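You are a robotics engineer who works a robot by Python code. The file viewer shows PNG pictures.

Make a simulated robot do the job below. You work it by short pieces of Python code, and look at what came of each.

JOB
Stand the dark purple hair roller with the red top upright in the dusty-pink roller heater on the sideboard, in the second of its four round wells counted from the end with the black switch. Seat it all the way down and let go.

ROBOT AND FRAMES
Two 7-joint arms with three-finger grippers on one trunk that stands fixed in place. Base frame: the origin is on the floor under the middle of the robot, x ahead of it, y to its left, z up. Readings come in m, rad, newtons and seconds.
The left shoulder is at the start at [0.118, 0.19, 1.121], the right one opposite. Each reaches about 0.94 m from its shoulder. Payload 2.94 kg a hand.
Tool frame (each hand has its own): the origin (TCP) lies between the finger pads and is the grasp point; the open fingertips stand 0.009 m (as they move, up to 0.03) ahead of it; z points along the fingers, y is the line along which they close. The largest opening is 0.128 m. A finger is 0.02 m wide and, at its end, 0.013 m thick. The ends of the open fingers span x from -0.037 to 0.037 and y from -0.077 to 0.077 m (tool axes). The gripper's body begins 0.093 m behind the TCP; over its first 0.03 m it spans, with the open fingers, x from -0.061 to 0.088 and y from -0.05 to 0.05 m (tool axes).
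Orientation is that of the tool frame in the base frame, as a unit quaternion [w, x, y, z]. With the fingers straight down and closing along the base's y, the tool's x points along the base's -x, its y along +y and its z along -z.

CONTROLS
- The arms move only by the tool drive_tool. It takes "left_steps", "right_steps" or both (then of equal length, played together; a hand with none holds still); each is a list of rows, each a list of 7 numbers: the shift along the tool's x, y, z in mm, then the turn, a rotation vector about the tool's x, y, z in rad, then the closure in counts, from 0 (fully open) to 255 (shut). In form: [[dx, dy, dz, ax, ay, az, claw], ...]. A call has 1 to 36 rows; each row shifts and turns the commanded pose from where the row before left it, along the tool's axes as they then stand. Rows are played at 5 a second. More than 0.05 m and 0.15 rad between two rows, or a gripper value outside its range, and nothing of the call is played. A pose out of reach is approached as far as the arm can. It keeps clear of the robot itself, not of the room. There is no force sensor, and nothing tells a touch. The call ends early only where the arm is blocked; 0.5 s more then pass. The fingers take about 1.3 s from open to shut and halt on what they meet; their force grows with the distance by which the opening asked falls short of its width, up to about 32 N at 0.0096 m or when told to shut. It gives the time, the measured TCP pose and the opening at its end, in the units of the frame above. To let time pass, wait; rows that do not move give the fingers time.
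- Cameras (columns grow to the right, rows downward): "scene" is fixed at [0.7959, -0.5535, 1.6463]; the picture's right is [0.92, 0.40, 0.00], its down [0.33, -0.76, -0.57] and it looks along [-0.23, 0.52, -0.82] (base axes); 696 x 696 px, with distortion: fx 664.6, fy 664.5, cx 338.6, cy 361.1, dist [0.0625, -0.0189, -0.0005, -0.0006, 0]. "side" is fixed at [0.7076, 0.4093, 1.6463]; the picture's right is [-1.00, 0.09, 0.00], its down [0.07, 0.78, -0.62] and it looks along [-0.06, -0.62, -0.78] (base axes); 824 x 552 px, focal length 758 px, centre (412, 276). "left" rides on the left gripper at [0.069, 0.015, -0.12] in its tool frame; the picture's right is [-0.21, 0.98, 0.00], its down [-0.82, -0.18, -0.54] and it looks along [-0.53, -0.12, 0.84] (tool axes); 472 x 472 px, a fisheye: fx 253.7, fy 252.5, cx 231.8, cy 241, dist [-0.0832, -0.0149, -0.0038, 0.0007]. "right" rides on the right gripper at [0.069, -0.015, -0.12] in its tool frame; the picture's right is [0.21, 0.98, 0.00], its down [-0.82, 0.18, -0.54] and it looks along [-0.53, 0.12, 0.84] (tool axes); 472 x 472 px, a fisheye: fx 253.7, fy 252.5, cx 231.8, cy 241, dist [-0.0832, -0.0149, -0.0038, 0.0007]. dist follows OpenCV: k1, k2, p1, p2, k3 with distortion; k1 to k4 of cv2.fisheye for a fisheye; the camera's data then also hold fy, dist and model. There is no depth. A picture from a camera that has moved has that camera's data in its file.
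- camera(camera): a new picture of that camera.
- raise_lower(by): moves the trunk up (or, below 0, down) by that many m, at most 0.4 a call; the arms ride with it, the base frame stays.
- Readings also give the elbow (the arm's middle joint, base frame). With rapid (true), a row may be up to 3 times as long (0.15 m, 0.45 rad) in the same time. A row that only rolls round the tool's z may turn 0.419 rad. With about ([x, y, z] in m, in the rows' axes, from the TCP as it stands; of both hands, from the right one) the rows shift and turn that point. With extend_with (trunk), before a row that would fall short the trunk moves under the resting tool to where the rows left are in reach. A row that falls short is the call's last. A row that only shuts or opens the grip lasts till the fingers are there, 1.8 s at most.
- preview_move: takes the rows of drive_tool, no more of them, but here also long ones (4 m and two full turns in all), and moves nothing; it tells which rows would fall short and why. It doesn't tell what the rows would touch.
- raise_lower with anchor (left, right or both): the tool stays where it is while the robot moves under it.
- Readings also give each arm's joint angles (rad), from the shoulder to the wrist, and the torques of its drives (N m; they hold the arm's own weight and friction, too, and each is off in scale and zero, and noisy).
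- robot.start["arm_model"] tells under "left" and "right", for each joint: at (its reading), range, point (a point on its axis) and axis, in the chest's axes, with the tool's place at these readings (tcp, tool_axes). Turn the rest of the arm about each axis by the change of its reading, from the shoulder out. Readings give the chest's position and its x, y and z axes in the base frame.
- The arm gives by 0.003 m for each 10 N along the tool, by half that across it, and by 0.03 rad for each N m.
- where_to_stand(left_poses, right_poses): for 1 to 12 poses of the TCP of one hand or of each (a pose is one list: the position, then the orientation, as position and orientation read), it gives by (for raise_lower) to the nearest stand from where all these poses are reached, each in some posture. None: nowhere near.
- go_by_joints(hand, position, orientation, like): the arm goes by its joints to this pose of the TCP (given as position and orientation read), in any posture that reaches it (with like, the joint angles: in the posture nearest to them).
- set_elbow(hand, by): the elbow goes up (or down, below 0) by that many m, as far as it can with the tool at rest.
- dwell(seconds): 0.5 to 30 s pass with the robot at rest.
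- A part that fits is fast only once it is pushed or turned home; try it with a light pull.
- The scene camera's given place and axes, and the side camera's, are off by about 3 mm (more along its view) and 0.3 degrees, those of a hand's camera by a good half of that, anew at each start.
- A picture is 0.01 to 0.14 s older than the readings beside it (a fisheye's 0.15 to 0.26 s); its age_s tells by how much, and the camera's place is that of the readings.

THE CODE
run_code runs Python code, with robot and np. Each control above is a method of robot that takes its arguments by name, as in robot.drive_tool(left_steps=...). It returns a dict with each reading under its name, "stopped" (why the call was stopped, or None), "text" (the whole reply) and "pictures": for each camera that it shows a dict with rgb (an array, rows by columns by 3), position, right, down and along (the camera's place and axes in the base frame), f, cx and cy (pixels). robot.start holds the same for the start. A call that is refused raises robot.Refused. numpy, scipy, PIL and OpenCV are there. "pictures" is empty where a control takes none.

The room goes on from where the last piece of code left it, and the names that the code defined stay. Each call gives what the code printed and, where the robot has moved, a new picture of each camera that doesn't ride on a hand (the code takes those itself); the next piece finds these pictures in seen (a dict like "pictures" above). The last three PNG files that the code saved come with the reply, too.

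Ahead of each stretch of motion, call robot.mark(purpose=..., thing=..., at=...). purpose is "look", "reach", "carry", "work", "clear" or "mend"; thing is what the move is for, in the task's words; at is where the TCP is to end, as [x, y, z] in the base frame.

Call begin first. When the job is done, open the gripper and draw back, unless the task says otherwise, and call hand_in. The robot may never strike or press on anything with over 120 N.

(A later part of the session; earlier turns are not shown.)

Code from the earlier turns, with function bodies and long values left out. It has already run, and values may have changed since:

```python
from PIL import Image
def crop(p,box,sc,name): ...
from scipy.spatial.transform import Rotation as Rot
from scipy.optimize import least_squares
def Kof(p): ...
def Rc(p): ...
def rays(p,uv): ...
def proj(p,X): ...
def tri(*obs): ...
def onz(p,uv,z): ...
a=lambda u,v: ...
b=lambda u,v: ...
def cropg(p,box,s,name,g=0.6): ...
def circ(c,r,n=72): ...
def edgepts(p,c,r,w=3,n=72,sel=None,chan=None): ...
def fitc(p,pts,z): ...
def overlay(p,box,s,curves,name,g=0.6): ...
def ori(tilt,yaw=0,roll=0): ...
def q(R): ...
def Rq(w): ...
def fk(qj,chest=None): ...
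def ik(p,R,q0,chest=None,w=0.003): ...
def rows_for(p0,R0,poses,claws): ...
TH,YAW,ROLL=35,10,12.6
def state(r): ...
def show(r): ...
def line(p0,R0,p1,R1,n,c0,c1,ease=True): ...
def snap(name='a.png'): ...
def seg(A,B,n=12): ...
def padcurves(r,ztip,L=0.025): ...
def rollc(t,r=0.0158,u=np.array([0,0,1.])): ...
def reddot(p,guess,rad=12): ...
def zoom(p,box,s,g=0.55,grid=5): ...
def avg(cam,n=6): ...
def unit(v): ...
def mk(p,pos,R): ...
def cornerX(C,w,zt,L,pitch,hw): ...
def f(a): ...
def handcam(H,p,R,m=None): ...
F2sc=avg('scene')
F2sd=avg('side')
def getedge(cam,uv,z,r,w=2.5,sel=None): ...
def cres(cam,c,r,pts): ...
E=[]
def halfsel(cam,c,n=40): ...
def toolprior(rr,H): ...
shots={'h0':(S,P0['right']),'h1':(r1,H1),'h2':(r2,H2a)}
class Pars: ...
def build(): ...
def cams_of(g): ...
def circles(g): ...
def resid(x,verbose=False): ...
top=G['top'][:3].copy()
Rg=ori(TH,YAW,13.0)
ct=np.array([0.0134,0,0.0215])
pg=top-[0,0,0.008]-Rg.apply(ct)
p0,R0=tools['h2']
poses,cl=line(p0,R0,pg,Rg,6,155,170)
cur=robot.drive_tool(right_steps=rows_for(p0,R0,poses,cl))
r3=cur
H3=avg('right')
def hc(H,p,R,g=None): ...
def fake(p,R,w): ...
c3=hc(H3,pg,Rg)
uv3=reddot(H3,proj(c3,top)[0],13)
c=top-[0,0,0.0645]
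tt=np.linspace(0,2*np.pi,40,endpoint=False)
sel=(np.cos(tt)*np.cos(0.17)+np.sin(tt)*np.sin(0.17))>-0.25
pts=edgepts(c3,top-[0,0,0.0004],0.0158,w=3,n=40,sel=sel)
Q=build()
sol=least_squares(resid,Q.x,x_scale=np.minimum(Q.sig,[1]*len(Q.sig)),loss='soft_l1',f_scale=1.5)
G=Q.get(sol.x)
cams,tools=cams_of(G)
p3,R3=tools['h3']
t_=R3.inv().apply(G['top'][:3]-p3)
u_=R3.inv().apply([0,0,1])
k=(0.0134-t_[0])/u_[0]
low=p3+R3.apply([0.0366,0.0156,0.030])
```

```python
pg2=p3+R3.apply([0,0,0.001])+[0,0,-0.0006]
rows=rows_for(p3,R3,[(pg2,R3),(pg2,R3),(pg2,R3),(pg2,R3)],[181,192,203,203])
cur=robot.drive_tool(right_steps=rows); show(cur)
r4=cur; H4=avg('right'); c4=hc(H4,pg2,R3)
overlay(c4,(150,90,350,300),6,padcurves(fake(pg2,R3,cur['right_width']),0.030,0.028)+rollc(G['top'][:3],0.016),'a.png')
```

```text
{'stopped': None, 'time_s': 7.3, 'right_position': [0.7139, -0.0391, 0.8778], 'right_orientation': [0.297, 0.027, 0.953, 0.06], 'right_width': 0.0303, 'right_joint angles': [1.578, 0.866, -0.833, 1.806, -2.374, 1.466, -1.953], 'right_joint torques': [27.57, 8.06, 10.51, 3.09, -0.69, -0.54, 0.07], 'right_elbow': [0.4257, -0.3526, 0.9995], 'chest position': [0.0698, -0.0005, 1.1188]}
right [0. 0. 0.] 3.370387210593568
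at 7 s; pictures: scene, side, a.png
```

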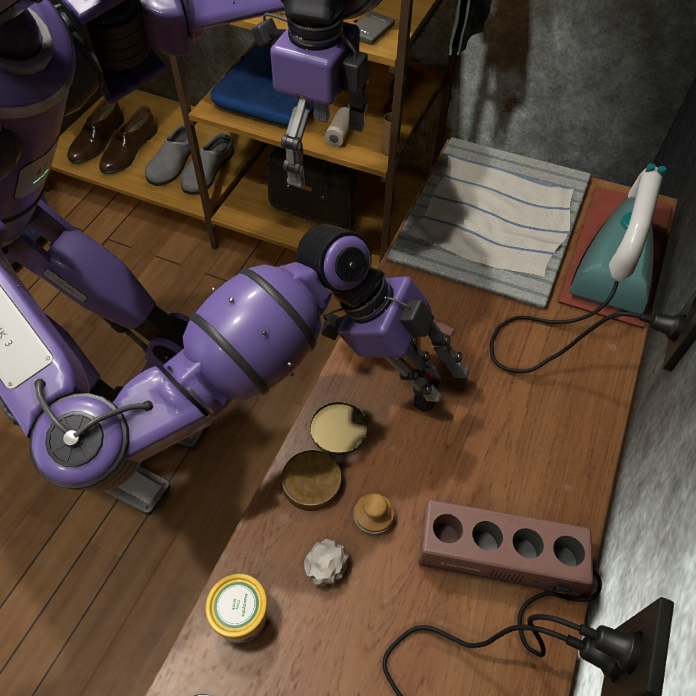

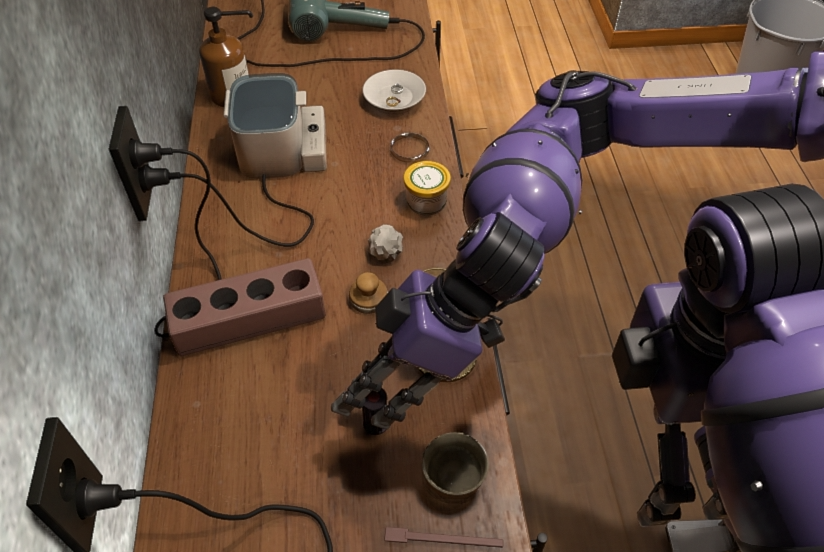

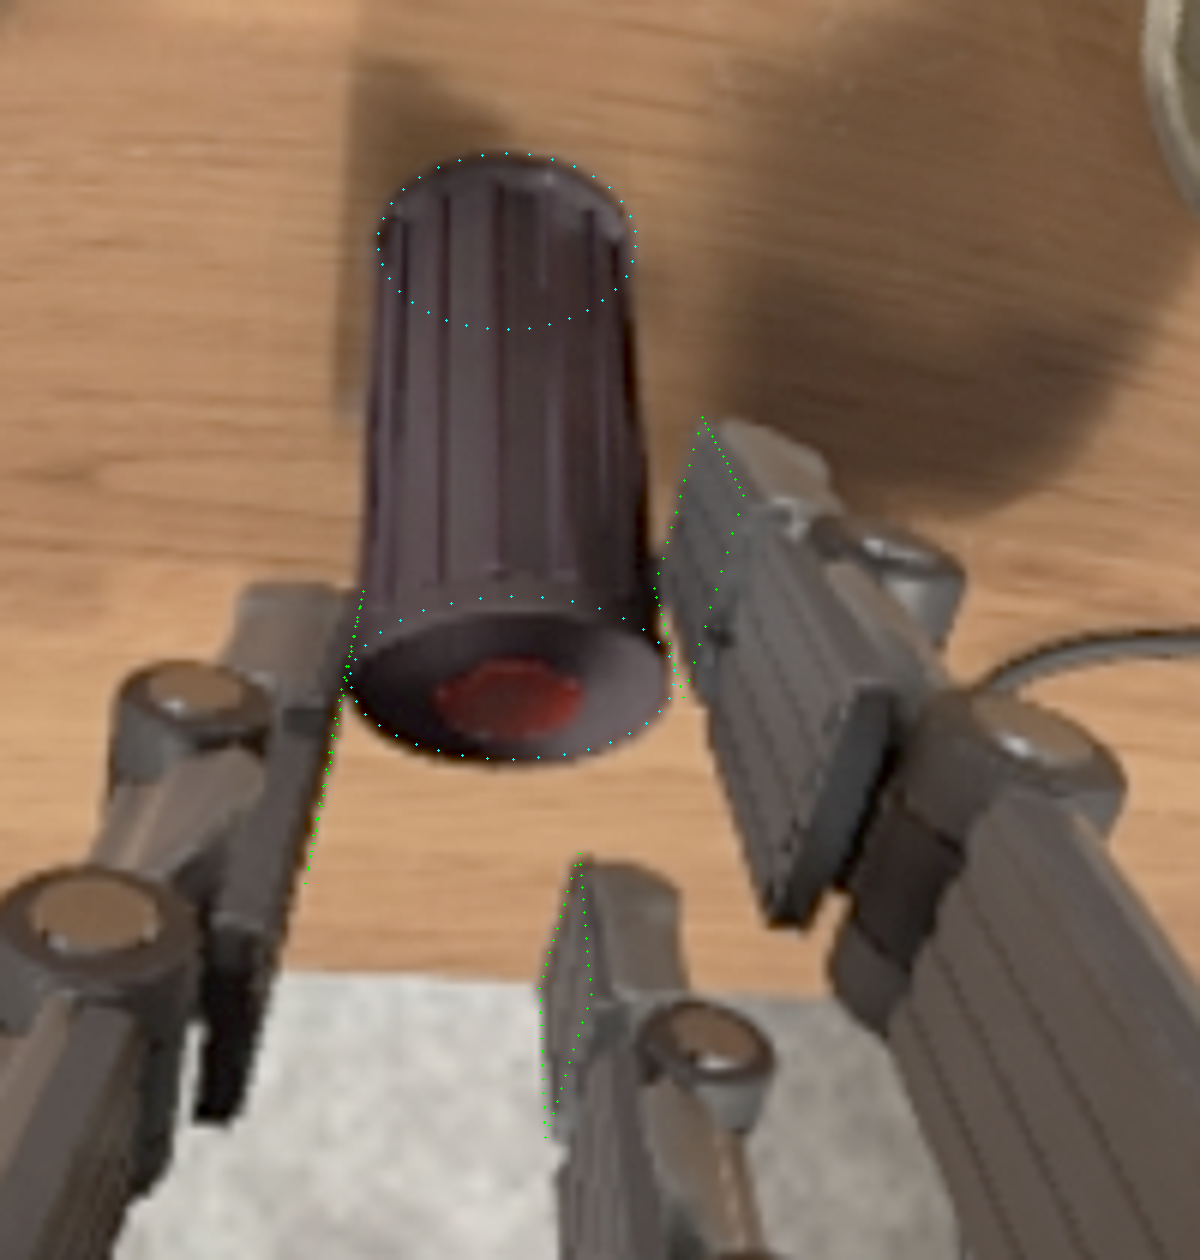

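```python
robot.mark(purpose='carry',thing='dark purple hair roller with the red top, to the second well of the heater',at=[0.8995,-0.2105,0.8975])
p4=pg2+[0.0003,0,-0.0008]
p5=p4+[0,0,0.015]
poses,cl=line(p4,R3,p5,R3,3,203,203)
cur=robot.drive_tool(right_steps=rows_for(p4,R3,poses,cl)); show(cur)
r5=cur; H5=avg('right')
box=(170,100,310,250)
Image.fromarray(np.hstack([zoom(H4,box,6,grid=10),zoom(H5,box,6,grid=10)])).save('a.png')
```

```text
{'stopped': None, 'time_s': 8.3, 'right_position': [0.714, -0.0402, 0.8945], 'right_orientation': [0.297, 0.027, 0.953, 0.059], 'right_width': 0.0303, 'right_joint angles': [1.599, 0.874, -0.822, 1.815, -2.351, 1.487, -1.955], 'right_joint torques': [28.47, 8.36, 11.09, 3.36, -0.67, -0.5, 0.11], 'right_elbow': [0.4246, -0.3514, 1.0068], 'chest position': [0.0699, -0.0004, 1.1188]}
right [0. 0. 0.] 1.8268046777415101
at 8 s; pictures: scene, side, a.png
```

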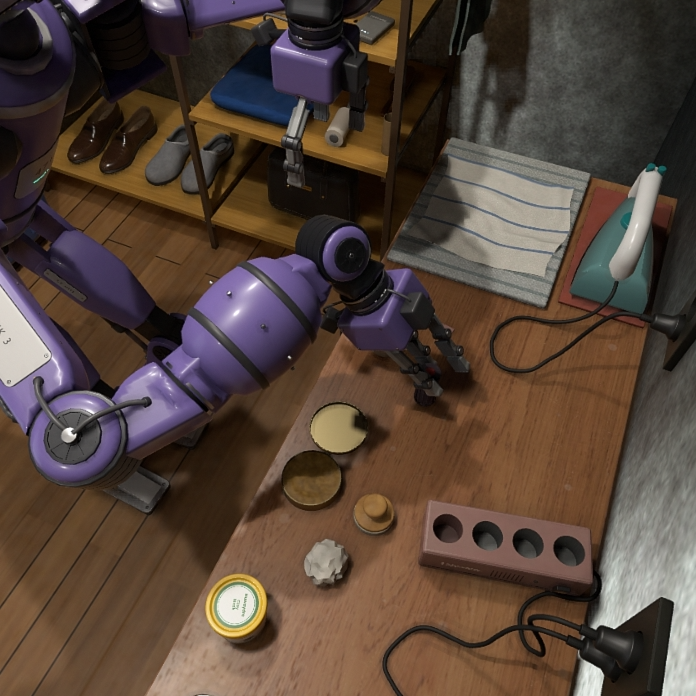

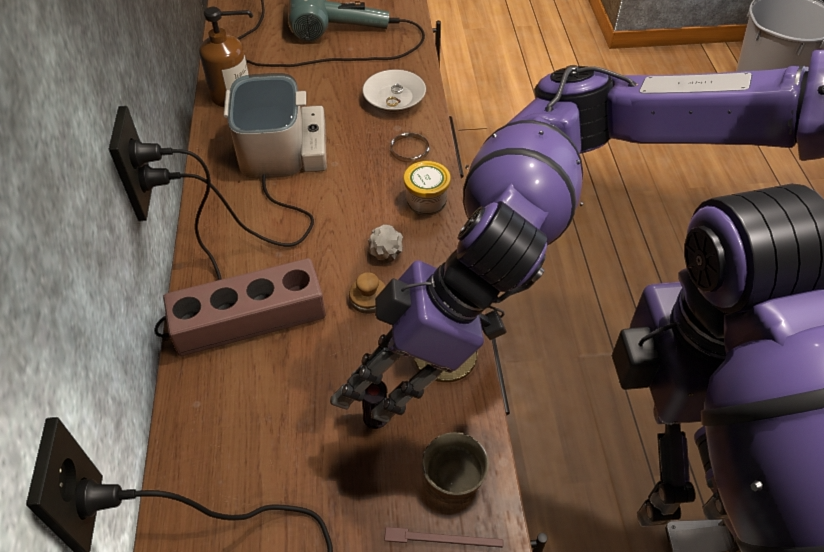

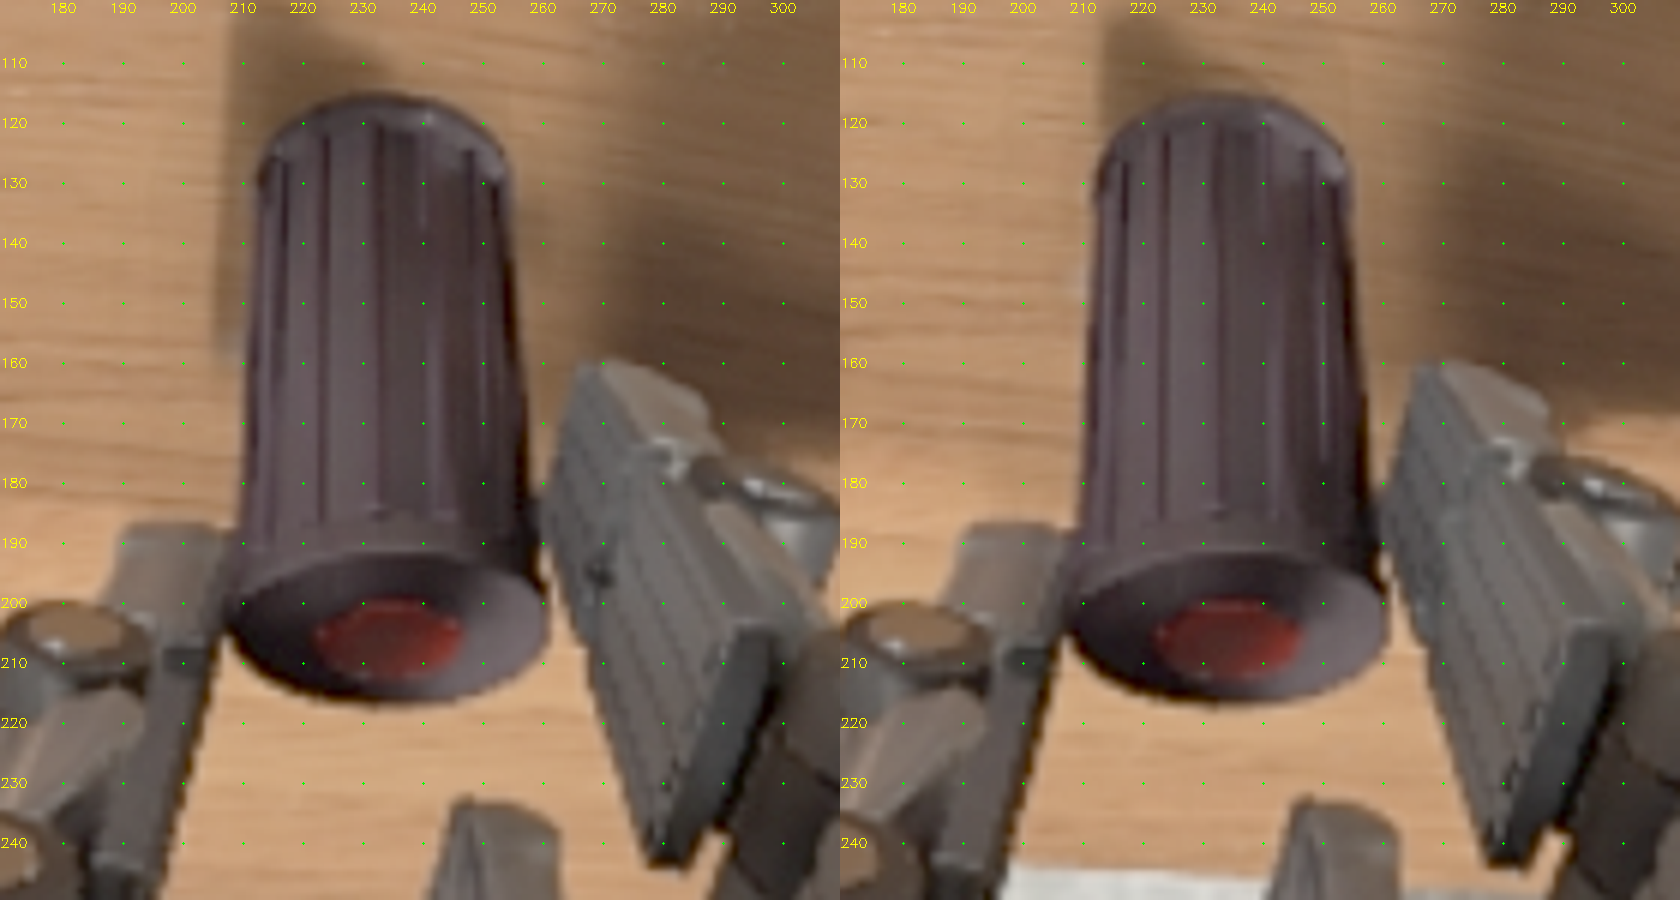

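```python
top=G['top'][:3].copy(); well=G['well'][:3].copy()
D=np.array([well[0]-top[0],well[1]-top[1],well[2]+0.010+0.0646-(top[2]+0.015)])
p6=p5+D
n=16; s=np.arange(1,n+1)/n; s=0.35*s+0.65*(1-np.cos(np.pi*s))/2
B=[p5,p5+[0.015,-0.012,0.085],p6+[-0.025,0.022,0.035],p6]
path=[(1-k)**3*B[0]+3*k*(1-k)**2*B[1]+3*k*k*(1-k)*B[2]+k**3*B[3] for k in s]
print(np.array(path)-p4+top-[0,0,0.0646])
rows=rows_for(p5,R3,[(p,R3) for p in path],[203]*n)
pv=robot.preview_move(right_steps=rows)['text']; print(pv)
if 'every row' in pv:
    cur=robot.drive_tool(right_steps=rows); show(cur); print(p6)
    r6=cur; H6=avg('right'); F6sc=avg('scene'); F6sd=avg('side')
    c6=hc(H6,p6,R3)
    C=circles(G)
    tp=top+(p6-p4)
    overlay(c6,(150,50,330,260),6,[(circ(*C['w%d'%i],48),(0,255,0)) for i in range(4)]+rollc(tp,0.016),'a.png')
    i1=overlay(mk(F6sc,cams['sc']['position'],Rot.from_matrix(Rc(cams['sc']))),(490,470,590,570),9,[(circ(*C['w%d'%i],48),(0,255,0)) for i in range(4)]+rollc(tp,0.016),None)
    i2=overlay(mk(F6sd,cams['sd']['position'],Rot.from_matrix(Rc(cams['sd']))),(170,230,270,330),9,[(circ(*C['w%d'%i],48),(0,255,0)) for i in range(4)]+rollc(tp,0.016),None)
    Image.fromarray(np.hstack([i1,i2])).save('b.png')
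```

```text
[[ 0.715  -0.037   0.8197]
 [ 0.7183 -0.0399  0.829 ]
 [ 0.7241 -0.0451  0.8398]
 [ 0.7333 -0.0534  0.851 ]
 [ 0.7462 -0.0651  0.8617]
 [ 0.7626 -0.0802  0.8709]
 [ 0.782  -0.0981  0.8779]
 [ 0.8031 -0.1176  0.8824]
 [ 0.8244 -0.1373  0.8842]
 [ 0.8444 -0.1557  0.8837]
 [ 0.8618 -0.1718  0.8813]
 [ 0.8759 -0.1848  0.8775]
 [ 0.8863 -0.1944  0.8732]
 [ 0.8935 -0.2009  0.8688]
 [ 0.8978 -0.2048  0.865 ]
 [ 0.9002 -0.2069  0.8621]]
every row is in reach
{'stopped': None, 'time_s': 11.8, 'right_position': [0.9002, -0.2101, 0.9437], 'right_orientation': [0.295, 0.026, 0.953, 0.06], 'right_width': 0.0259, 'right_joint angles': [1.801, 0.871, -0.74, 0.958, -2.087, 1.206, -2.684], 'right_joint torques': [34.28, 10.66, 8.45, 4.34, -0.13, -0.97, 0.09], 'right_elbow': [0.4496, -0.3347, 1.0716], 'chest position': [0.0699, -0.0005, 1.1189]}
[ 0.8996 -0.2103  0.943 ]
right [0. 0. 0.] 3.4899014689002406
scene [0. 0. 0.] 0.6621454204386383
side [0. 0. 0.] 0.6699282211423526
at 12 s; pictures: scene, side, a.png, b.png
```

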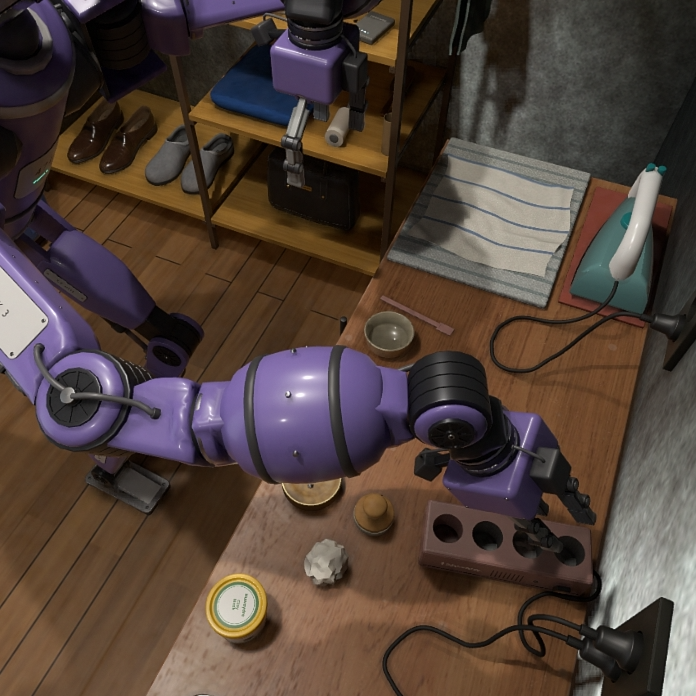

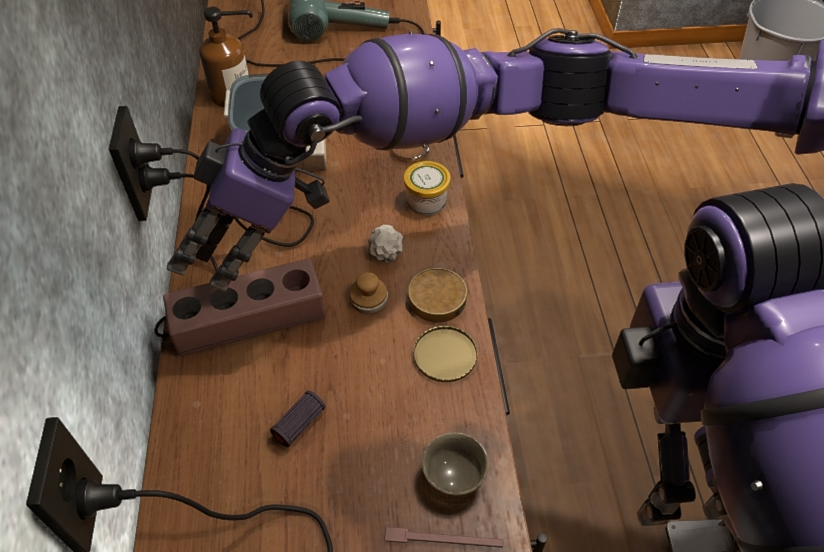

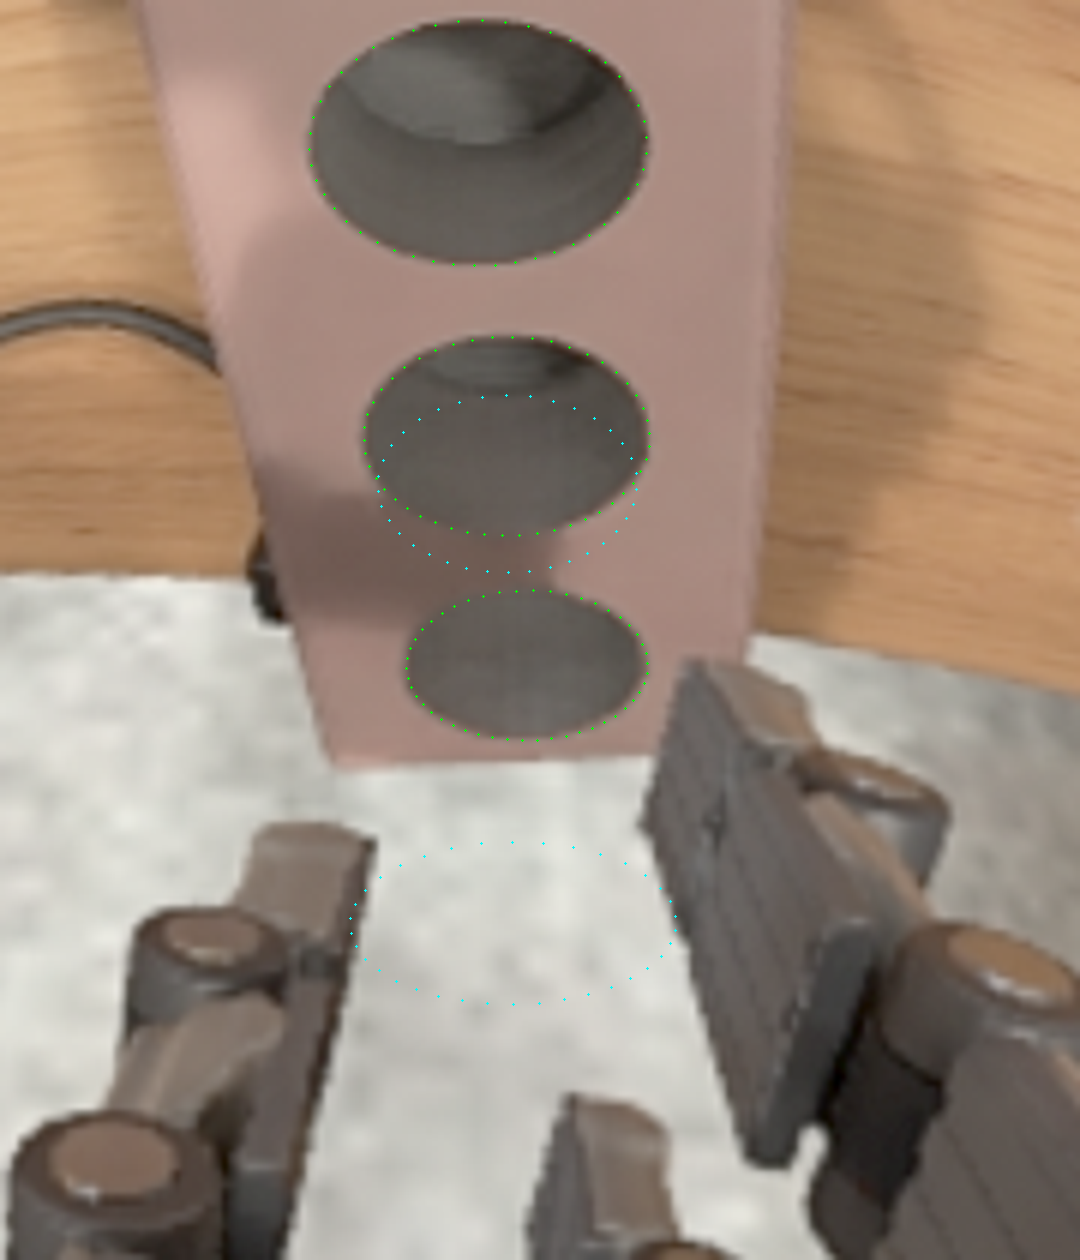

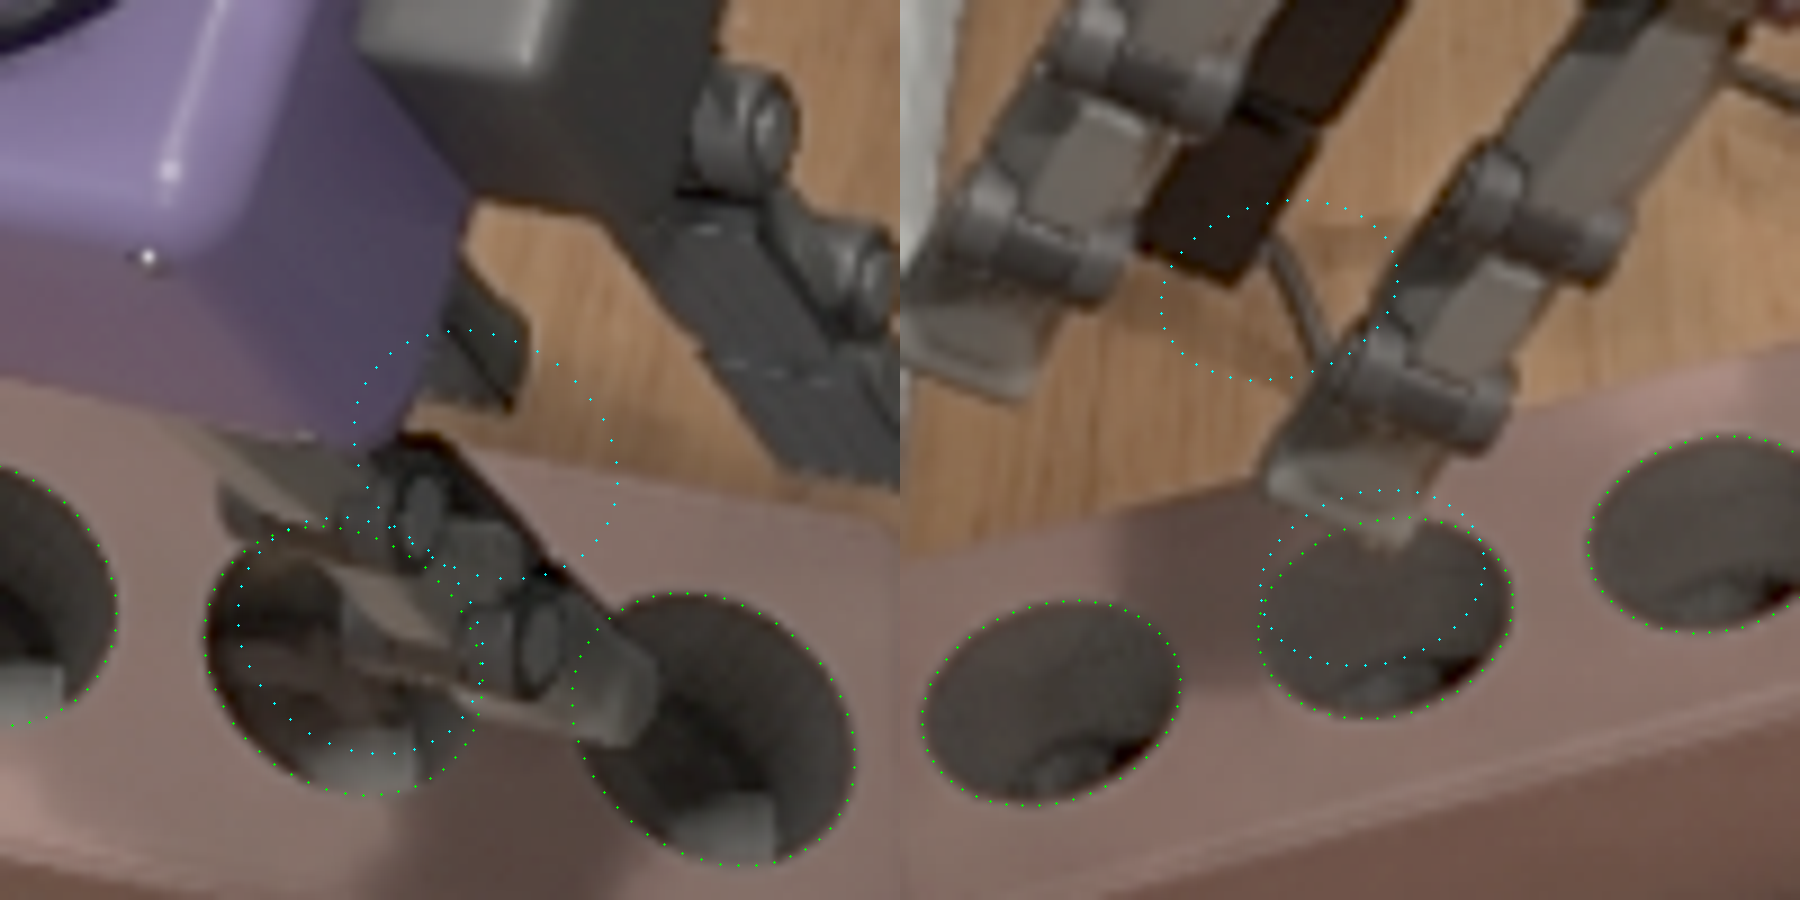

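```python
cs=mk(F6sd,cams['sd']['position'],Rot.from_matrix(Rc(cams['sd']))); cc=mk(F6sc,cams['sc']['position'],Rot.from_matrix(Rc(cams['sc'])))
print(onz(cs,[(298,418),(281,434),(316,402)],0.8137))
L6=avg('left')
Image.fromarray(zoom(F6sd,(260,380,340,455),12,g=0.45)).save('a.png')
Image.fromarray(np.hstack([np.array(Image.fromarray((255*(H6['rgb']/255.)**0.7).astype(np.uint8)).resize((944,944),Image.BICUBIC)),np.array(Image.fromarray((255*(L6['rgb']/255.)**0.7).astype(np.uint8)).resize((944,944),Image.BICUBIC))])).save('b.png')
X=onz(cs,[(298,418)],0.8137); print(proj(L6,X),proj(c6,X),proj(cc,X))
```

```text
[[ 0.8072 -0.0432  0.8137]
 [ 0.8276 -0.0235  0.8137]
 [ 0.7851 -0.0633  0.8137]]
left [0. 0. 0.] 3.79706044322926
[[189.6975 315.864 ]] [[413.2298  87.1306]] [[485.512  422.2708]]
at 12 s; pictures: a.png, b.png
```

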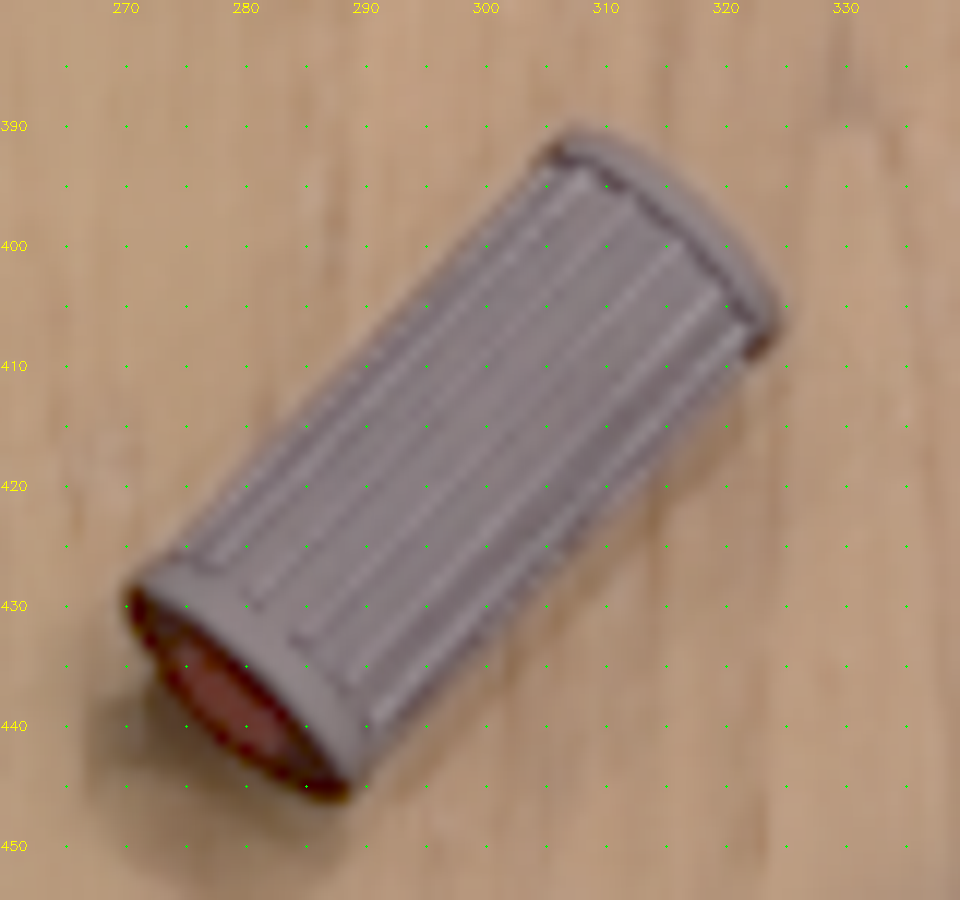

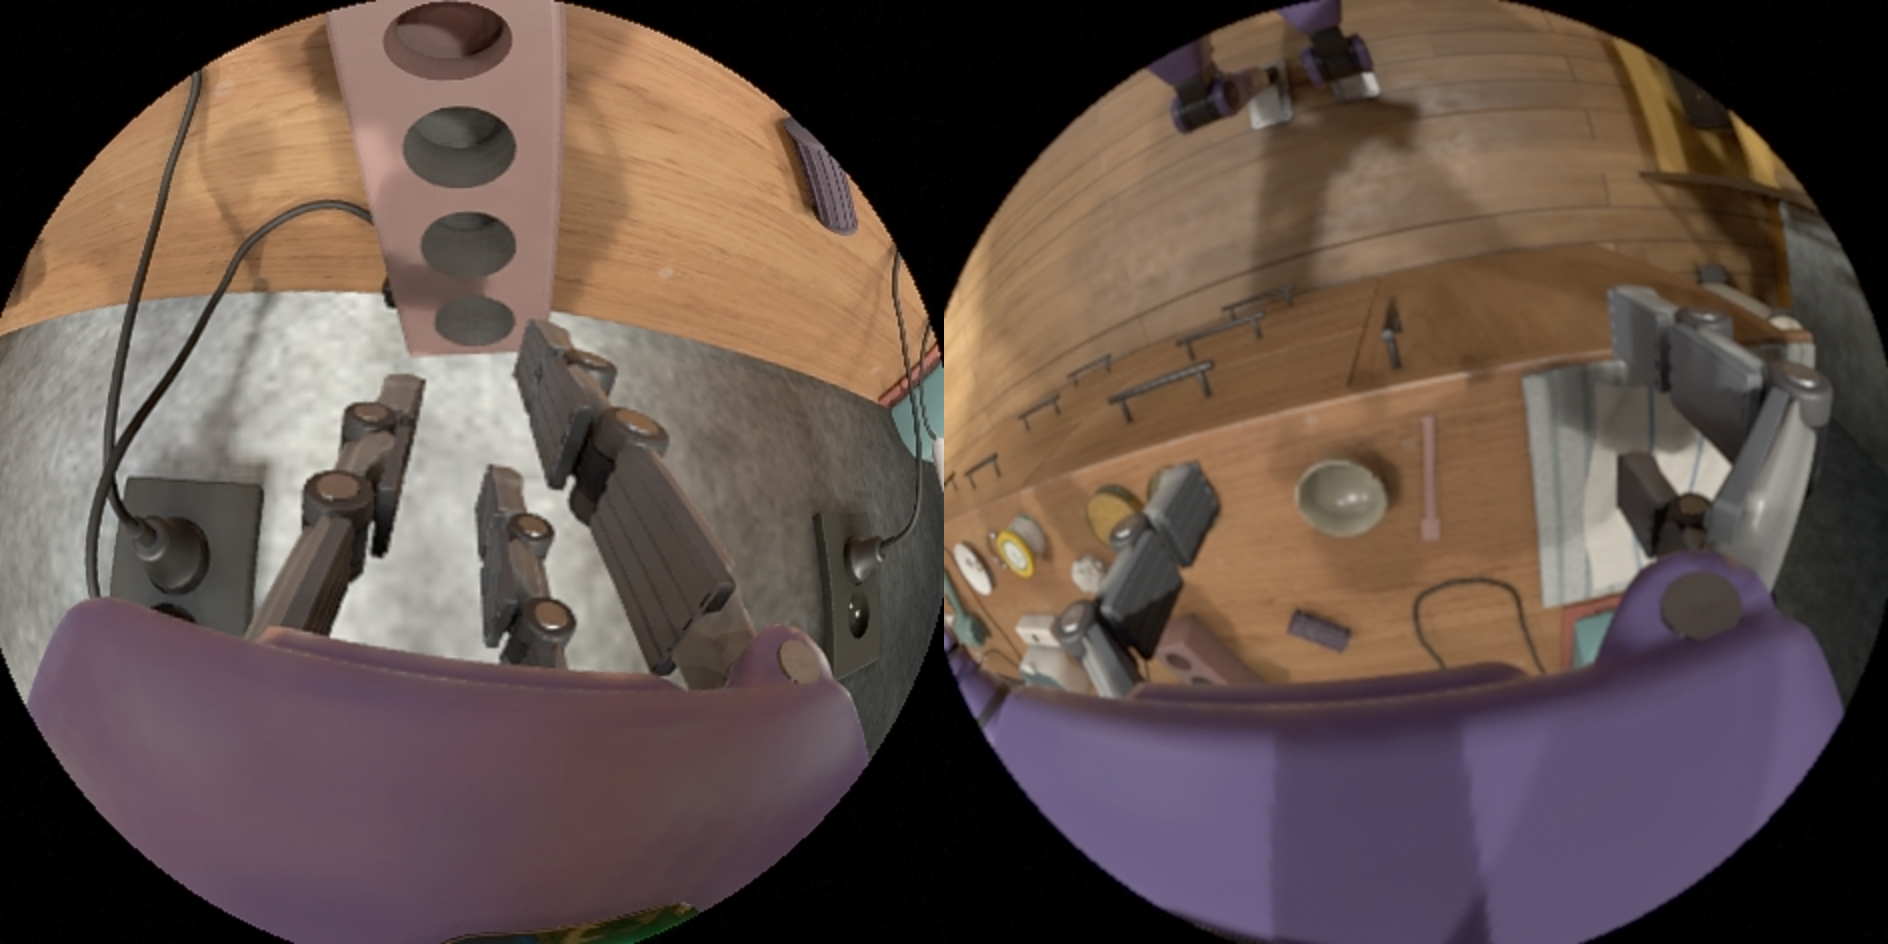

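```python
ztab=top[2]-0.0646; zc=ztab+0.016
def ring(c,u,r,n=48):
    u=unit(u); e1=unit(np.cross(u,[0,0,1]) if abs(u[2])<0.9 else np.cross(u,[0,1,0])); e2=np.cross(u,e1); t=np.linspace(0,2*np.pi,n,endpoint=False)
    return c+r*(np.cos(t)[:,None]*e1+np.sin(t)[:,None]*e2)
A=onz(cs,[(279.3,437.3)],zc)[0]; Bm=onz(cs,[(314.7,399.8)],zc)[0]
u=unit(A-Bm); print(A,Bm,np.linalg.norm(A-Bm),np.degrees(np.arctan2(u[1],u[0])))
rt=A.copy()
overlay(cs,(260,380,340,455),12,[(ring(rt,u,0.016),(0,255,0)),(ring(rt-0.0646*u,u,0.016),(0,255,0))],'a.png',0.45)
def grasp(rt,u,theta,phi,camtop=True,d=0.007,m=0.004):
    # u: roller up axis; returns tool pose
    v=np.cross([0,0,1],u); z0=Rot.from_rotvec(u*np.radians(phi)).apply([0,0,-1.])
    th=np.radians(theta); z=np.sin(th)*z0-np.cos(th)*u; x=np.sin(th)*u+np.cos(th)*z0
    if not camtop: x=-x
    R=Rot.from_matrix(np.array([x,np.cross(z,x),z]).T); sg=1 if camtop else -1
    ut=R.inv().apply(u)
    pl=np.array([-sg*0.017,0,0.030-d])   # axis crosses lower finger's inner edge here
    tt=pl+ut*(0.034/np.sin(th)+m)
    return rt-R.apply(tt),R,tt,ut
qc=np.array(cur['right_joint angles'])
for camtop in [True,False]:
  for theta in [80,85,90]:
    for phi in [0,-10,-15,-20,10]:
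        p,R,tt,ut=grasp(rt,u,theta,phi,camtop)
        best=min([ik(p,R,np.r_[qc[:6],j7],cur) for j7 in [-2.3,0.5]],key=lambda a:a[1])
        print(camtop,theta,phi,p,best[0].round(2),round(best[1],4))
```

```text
[ 0.8296 -0.0193  0.8137] [ 0.7866 -0.0665  0.8137] 0.06380761554466186 47.71651416755464
True 80 0 [ 0.8176 -0.0325  0.8334] [ 2.08  0.27 -1.    0.18 -2.    1.6  -0.49] 0.0386
True 80 -10 [ 0.8151 -0.0302  0.8331] [ 2.08  0.22 -1.02  0.18 -2.13  1.56 -0.42] 0.0207
True 80 -15 [ 0.8138 -0.029   0.8327] [ 2.08  0.2  -1.03  0.18 -2.2   1.54 -0.38] 0.0127
True 80 -20 [ 0.8126 -0.0279  0.8322] [ 2.07  0.16 -0.96  0.18 -2.35  1.53 -0.34] 0.0054
True 80 10 [ 0.8201 -0.0348  0.8331] [ 2.07  0.32 -1.    0.18 -1.85  1.65 -0.55] 0.0585
True 85 0 [ 0.8166 -0.0335  0.8351] [ 2.07  0.29 -0.93  0.18 -2.02  1.56 -0.51] 0.024
True 85 -10 [ 0.8139 -0.031   0.8348] [ 2.07  0.23 -0.87  0.18 -2.24  1.53 -0.45] 0.0053
True 85 -15 [ 0.8125 -0.0298  0.8344] [ 2.    0.27 -0.83  0.39 -2.36  1.58 -0.33] 0.0001
True 85 -20 [ 0.8112 -0.0286  0.8338] [ 1.94  0.3  -0.81  0.57 -2.48  1.63 -0.24] 0.0001
True 85 10 [ 0.8194 -0.036   0.8348] [ 2.06  0.33 -0.93  0.18 -1.87  1.61 -0.56] 0.0447
True 90 0 [ 0.8154 -0.0349  0.8367] [ 2.06  0.3  -0.79  0.18 -2.11  1.53 -0.53] 0.0094
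True 90 -10 [ 0.8125 -0.0322  0.8363] [ 1.93  0.36 -0.74  0.55 -2.32  1.6  -0.33] 0.0001
True 90 -15 [ 0.811  -0.0308  0.8359] [ 1.88  0.37 -0.72  0.69 -2.43  1.64 -0.26] 0.0001
True 90 -20 [ 0.8096 -0.0296  0.8353] [ 1.95  0.47 -1.1   0.8  -2.17  1.55 -0.1 ] 0.0001
True 90 10 [ 0.8184 -0.0375  0.8363] [ 2.05  0.35 -0.86  0.18 -1.9   1.58 -0.58] 0.0308
False 80 0 [ 0.8176 -0.0325  0.8334] [ 2.07  0.27 -0.92  0.18 -2.08  1.61  2.64] 0.0386
False 80 -10 [ 0.8151 -0.0302  0.8331] [ 2.08  0.22 -0.93  0.18 -2.22  1.57  2.71] 0.0207
False 80 -15 [ 0.8138 -0.029   0.8327] [ 2.07  0.19 -0.93  0.18 -2.29  1.55  2.75] 0.0127
False 80 -20 [ 0.8126 -0.0279  0.8322] [ 2.07  0.16 -0.94  0.18 -2.37  1.53  2.8 ] 0.0054
False 80 10 [ 0.8201 -0.0348  0.8331] [ 2.06  0.31 -0.93  0.18 -1.92  1.65  2.59] 0.0585
False 85 0 [ 0.8166 -0.0335  0.8351] [ 2.07  0.28 -0.86  0.18 -2.09  1.57  2.63] 0.0241
False 85 -10 [ 0.8139 -0.031   0.8348] [ 2.07  0.23 -0.85  0.18 -2.25  1.53  2.69] 0.0053
False 85 -15 [ 0.8125 -0.0298  0.8344] [ 2.    0.27 -0.81  0.38 -2.39  1.58  2.8 ] 0.0001
False 85 -20 [ 0.8112 -0.0286  0.8338] [ 1.93  0.29 -0.76  0.57 -2.53  1.64  2.89] 0.0001
False 85 10 [ 0.8194 -0.036   0.8348] [ 2.06  0.33 -0.86  0.18 -1.94  1.62  2.58] 0.0447
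False 90 0 [ 0.8154 -0.0349  0.8367] [ 2.06  0.29 -0.78  0.18 -2.12  1.53  2.61] 0.0094
False 90 -10 [ 0.8125 -0.0322  0.8363] [ 1.93  0.35 -0.7   0.55 -2.36  1.61  2.8 ] 0.0001
False 90 -15 [ 0.811  -0.0308  0.8359] [ 1.87  0.36 -0.67  0.69 -2.49  1.65  2.86] 0.0001
False 90 -20 [ 0.8096 -0.0296  0.8353] [ 1.82  0.35 -0.64  0.79 -2.61  1.68  2.9 ] 0.0001
False 90 10 [ 0.8184 -0.0375  0.8363] [ 2.05  0.34 -0.79  0.18 -1.96  1.58  2.56] 0.0308
at 12 s; pictures: a.png
```

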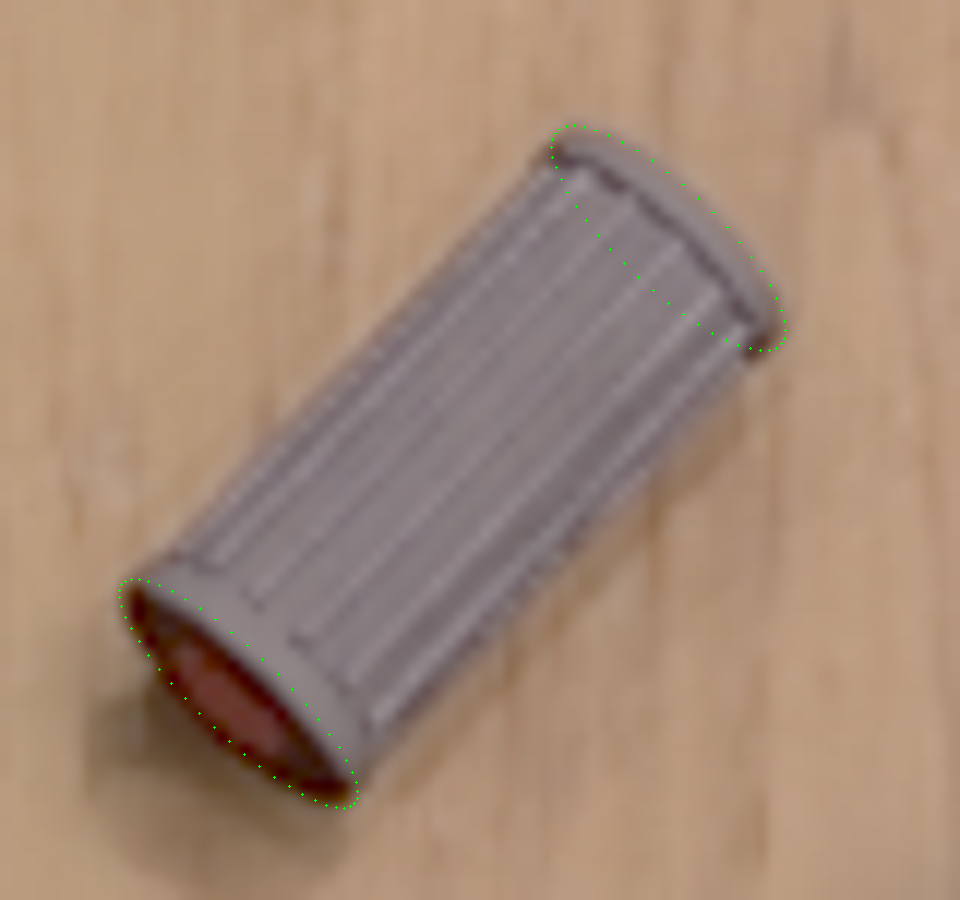

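```python
def boxc(p,R,lo_,hi_,col,n=14):
    import itertools
    V=np.array(list(itertools.product(*zip(lo_,hi_)))); X=[]
    for i in range(8):
        for j in range(i):
            if (V[i]!=V[j]).sum()==1: X.append(seg(V[i],V[j],n))
    return (p+R.apply(np.vstack(X)),col)
p2,R2=tools['h2']
bx=lambda p,R:[boxc(p,R,(-0.042,-0.05,-0.165),(0.042,0.05,-0.093),(0,255,0)),boxc(p,R,(-0.061,-0.02,-0.15),(-0.042,0.02,-0.105),(255,255,0))]
i1=overlay(mk(F2sc,cc['position'],Rot.from_matrix(Rc(cc))),(250,180,460,400),4,bx(p2,R2),None)
i2=overlay(mk(F2sd,cs['position'],Rot.from_matrix(Rc(cs))),(360,160,590,380),4,bx(p2,R2),None)
Image.fromarray(np.hstack([i1,i2])).save('a.png')
print('brush knob',tri((cams['sc'],(375,505)),(cams['sd'],(367,284)),(cams['h2'],(114/2.5,392/2.5))))
print('tin',tri((cams['sc'],(311,478)),(cams['sd'],(437.5,291))),'white',tri((cams['sc'],(326,561)),(cams['sd'],(386,242))))
C=circles(G)
overlay(c6,(190,0,270,150),9,[(circ(C['w%d'%i][0]-[0,0,d],0.0183,48),c) for i in range(3) for d,c in [(0,(255,0,0)),(0.035,(0,255,0))]],'b.png',0.5)
for theta,phi in [(80,0),(85,-5),(85,-10),(90,0),(90,-10)]:
    p,R,tt,ut=grasp(rt,u,theta,phi,True)
    print(theta,phi,robot.preview_move(right_steps=rows_for(p6,R3,[(p+[0,0,0.05],R),(p,R)],[150,150]))['text'])
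```

```text
brush knob (array([ 0.7121, -0.2291,  0.8328]), [np.float64(0.0007780799011628893), np.float64(0.0009739351012927395), np.float64(0.0010274575006507672)])
tin (array([ 0.616 , -0.2215,  0.8138]), [np.float64(0.0004239595379914348), np.float64(0.00042395953799118606)]) white (array([ 0.6807, -0.3159,  0.8159]), [np.float64(0.0005653321263163041), np.float64(0.000565332126316441)])
80 0 right hand would fall short: row 1, 2 (row 1: the arm is stretched; short by 0.075 m and 0.838 rad; no clear posture reaches the last pose from here; it does with the tool turned by [0.035, -0.524, 0.07] rad about the base axes; with extend_with the robot looks for a place from which the rows are in reach)
85 -5 right hand would fall short: row 1, 2 (row 1: the arm is stretched; short by 0.038 m and 0.419 rad; the last pose is in reach with the trunk moved by -0.1 m; with extend_with the robot looks for a place from which the rows are in reach)
85 -10 right hand would fall short: row 1, 2 (row 1: the arm is stretched; short by 0.009 m and 0.105 rad; the last pose is in reach with the trunk moved by -0.05 m; with extend_with the robot looks for a place from which the rows are in reach)
90 0 right hand would fall short: row 1, 2 (row 1: the arm is stretched; short by 0.037 m and 0.419 rad; the last pose is in reach with the trunk moved by -0.1 m; with extend_with the robot looks for a place from which the rows are in reach)
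90 -10 every row is in reach
at 12 s; pictures: scene, side, a.png, b.png
```

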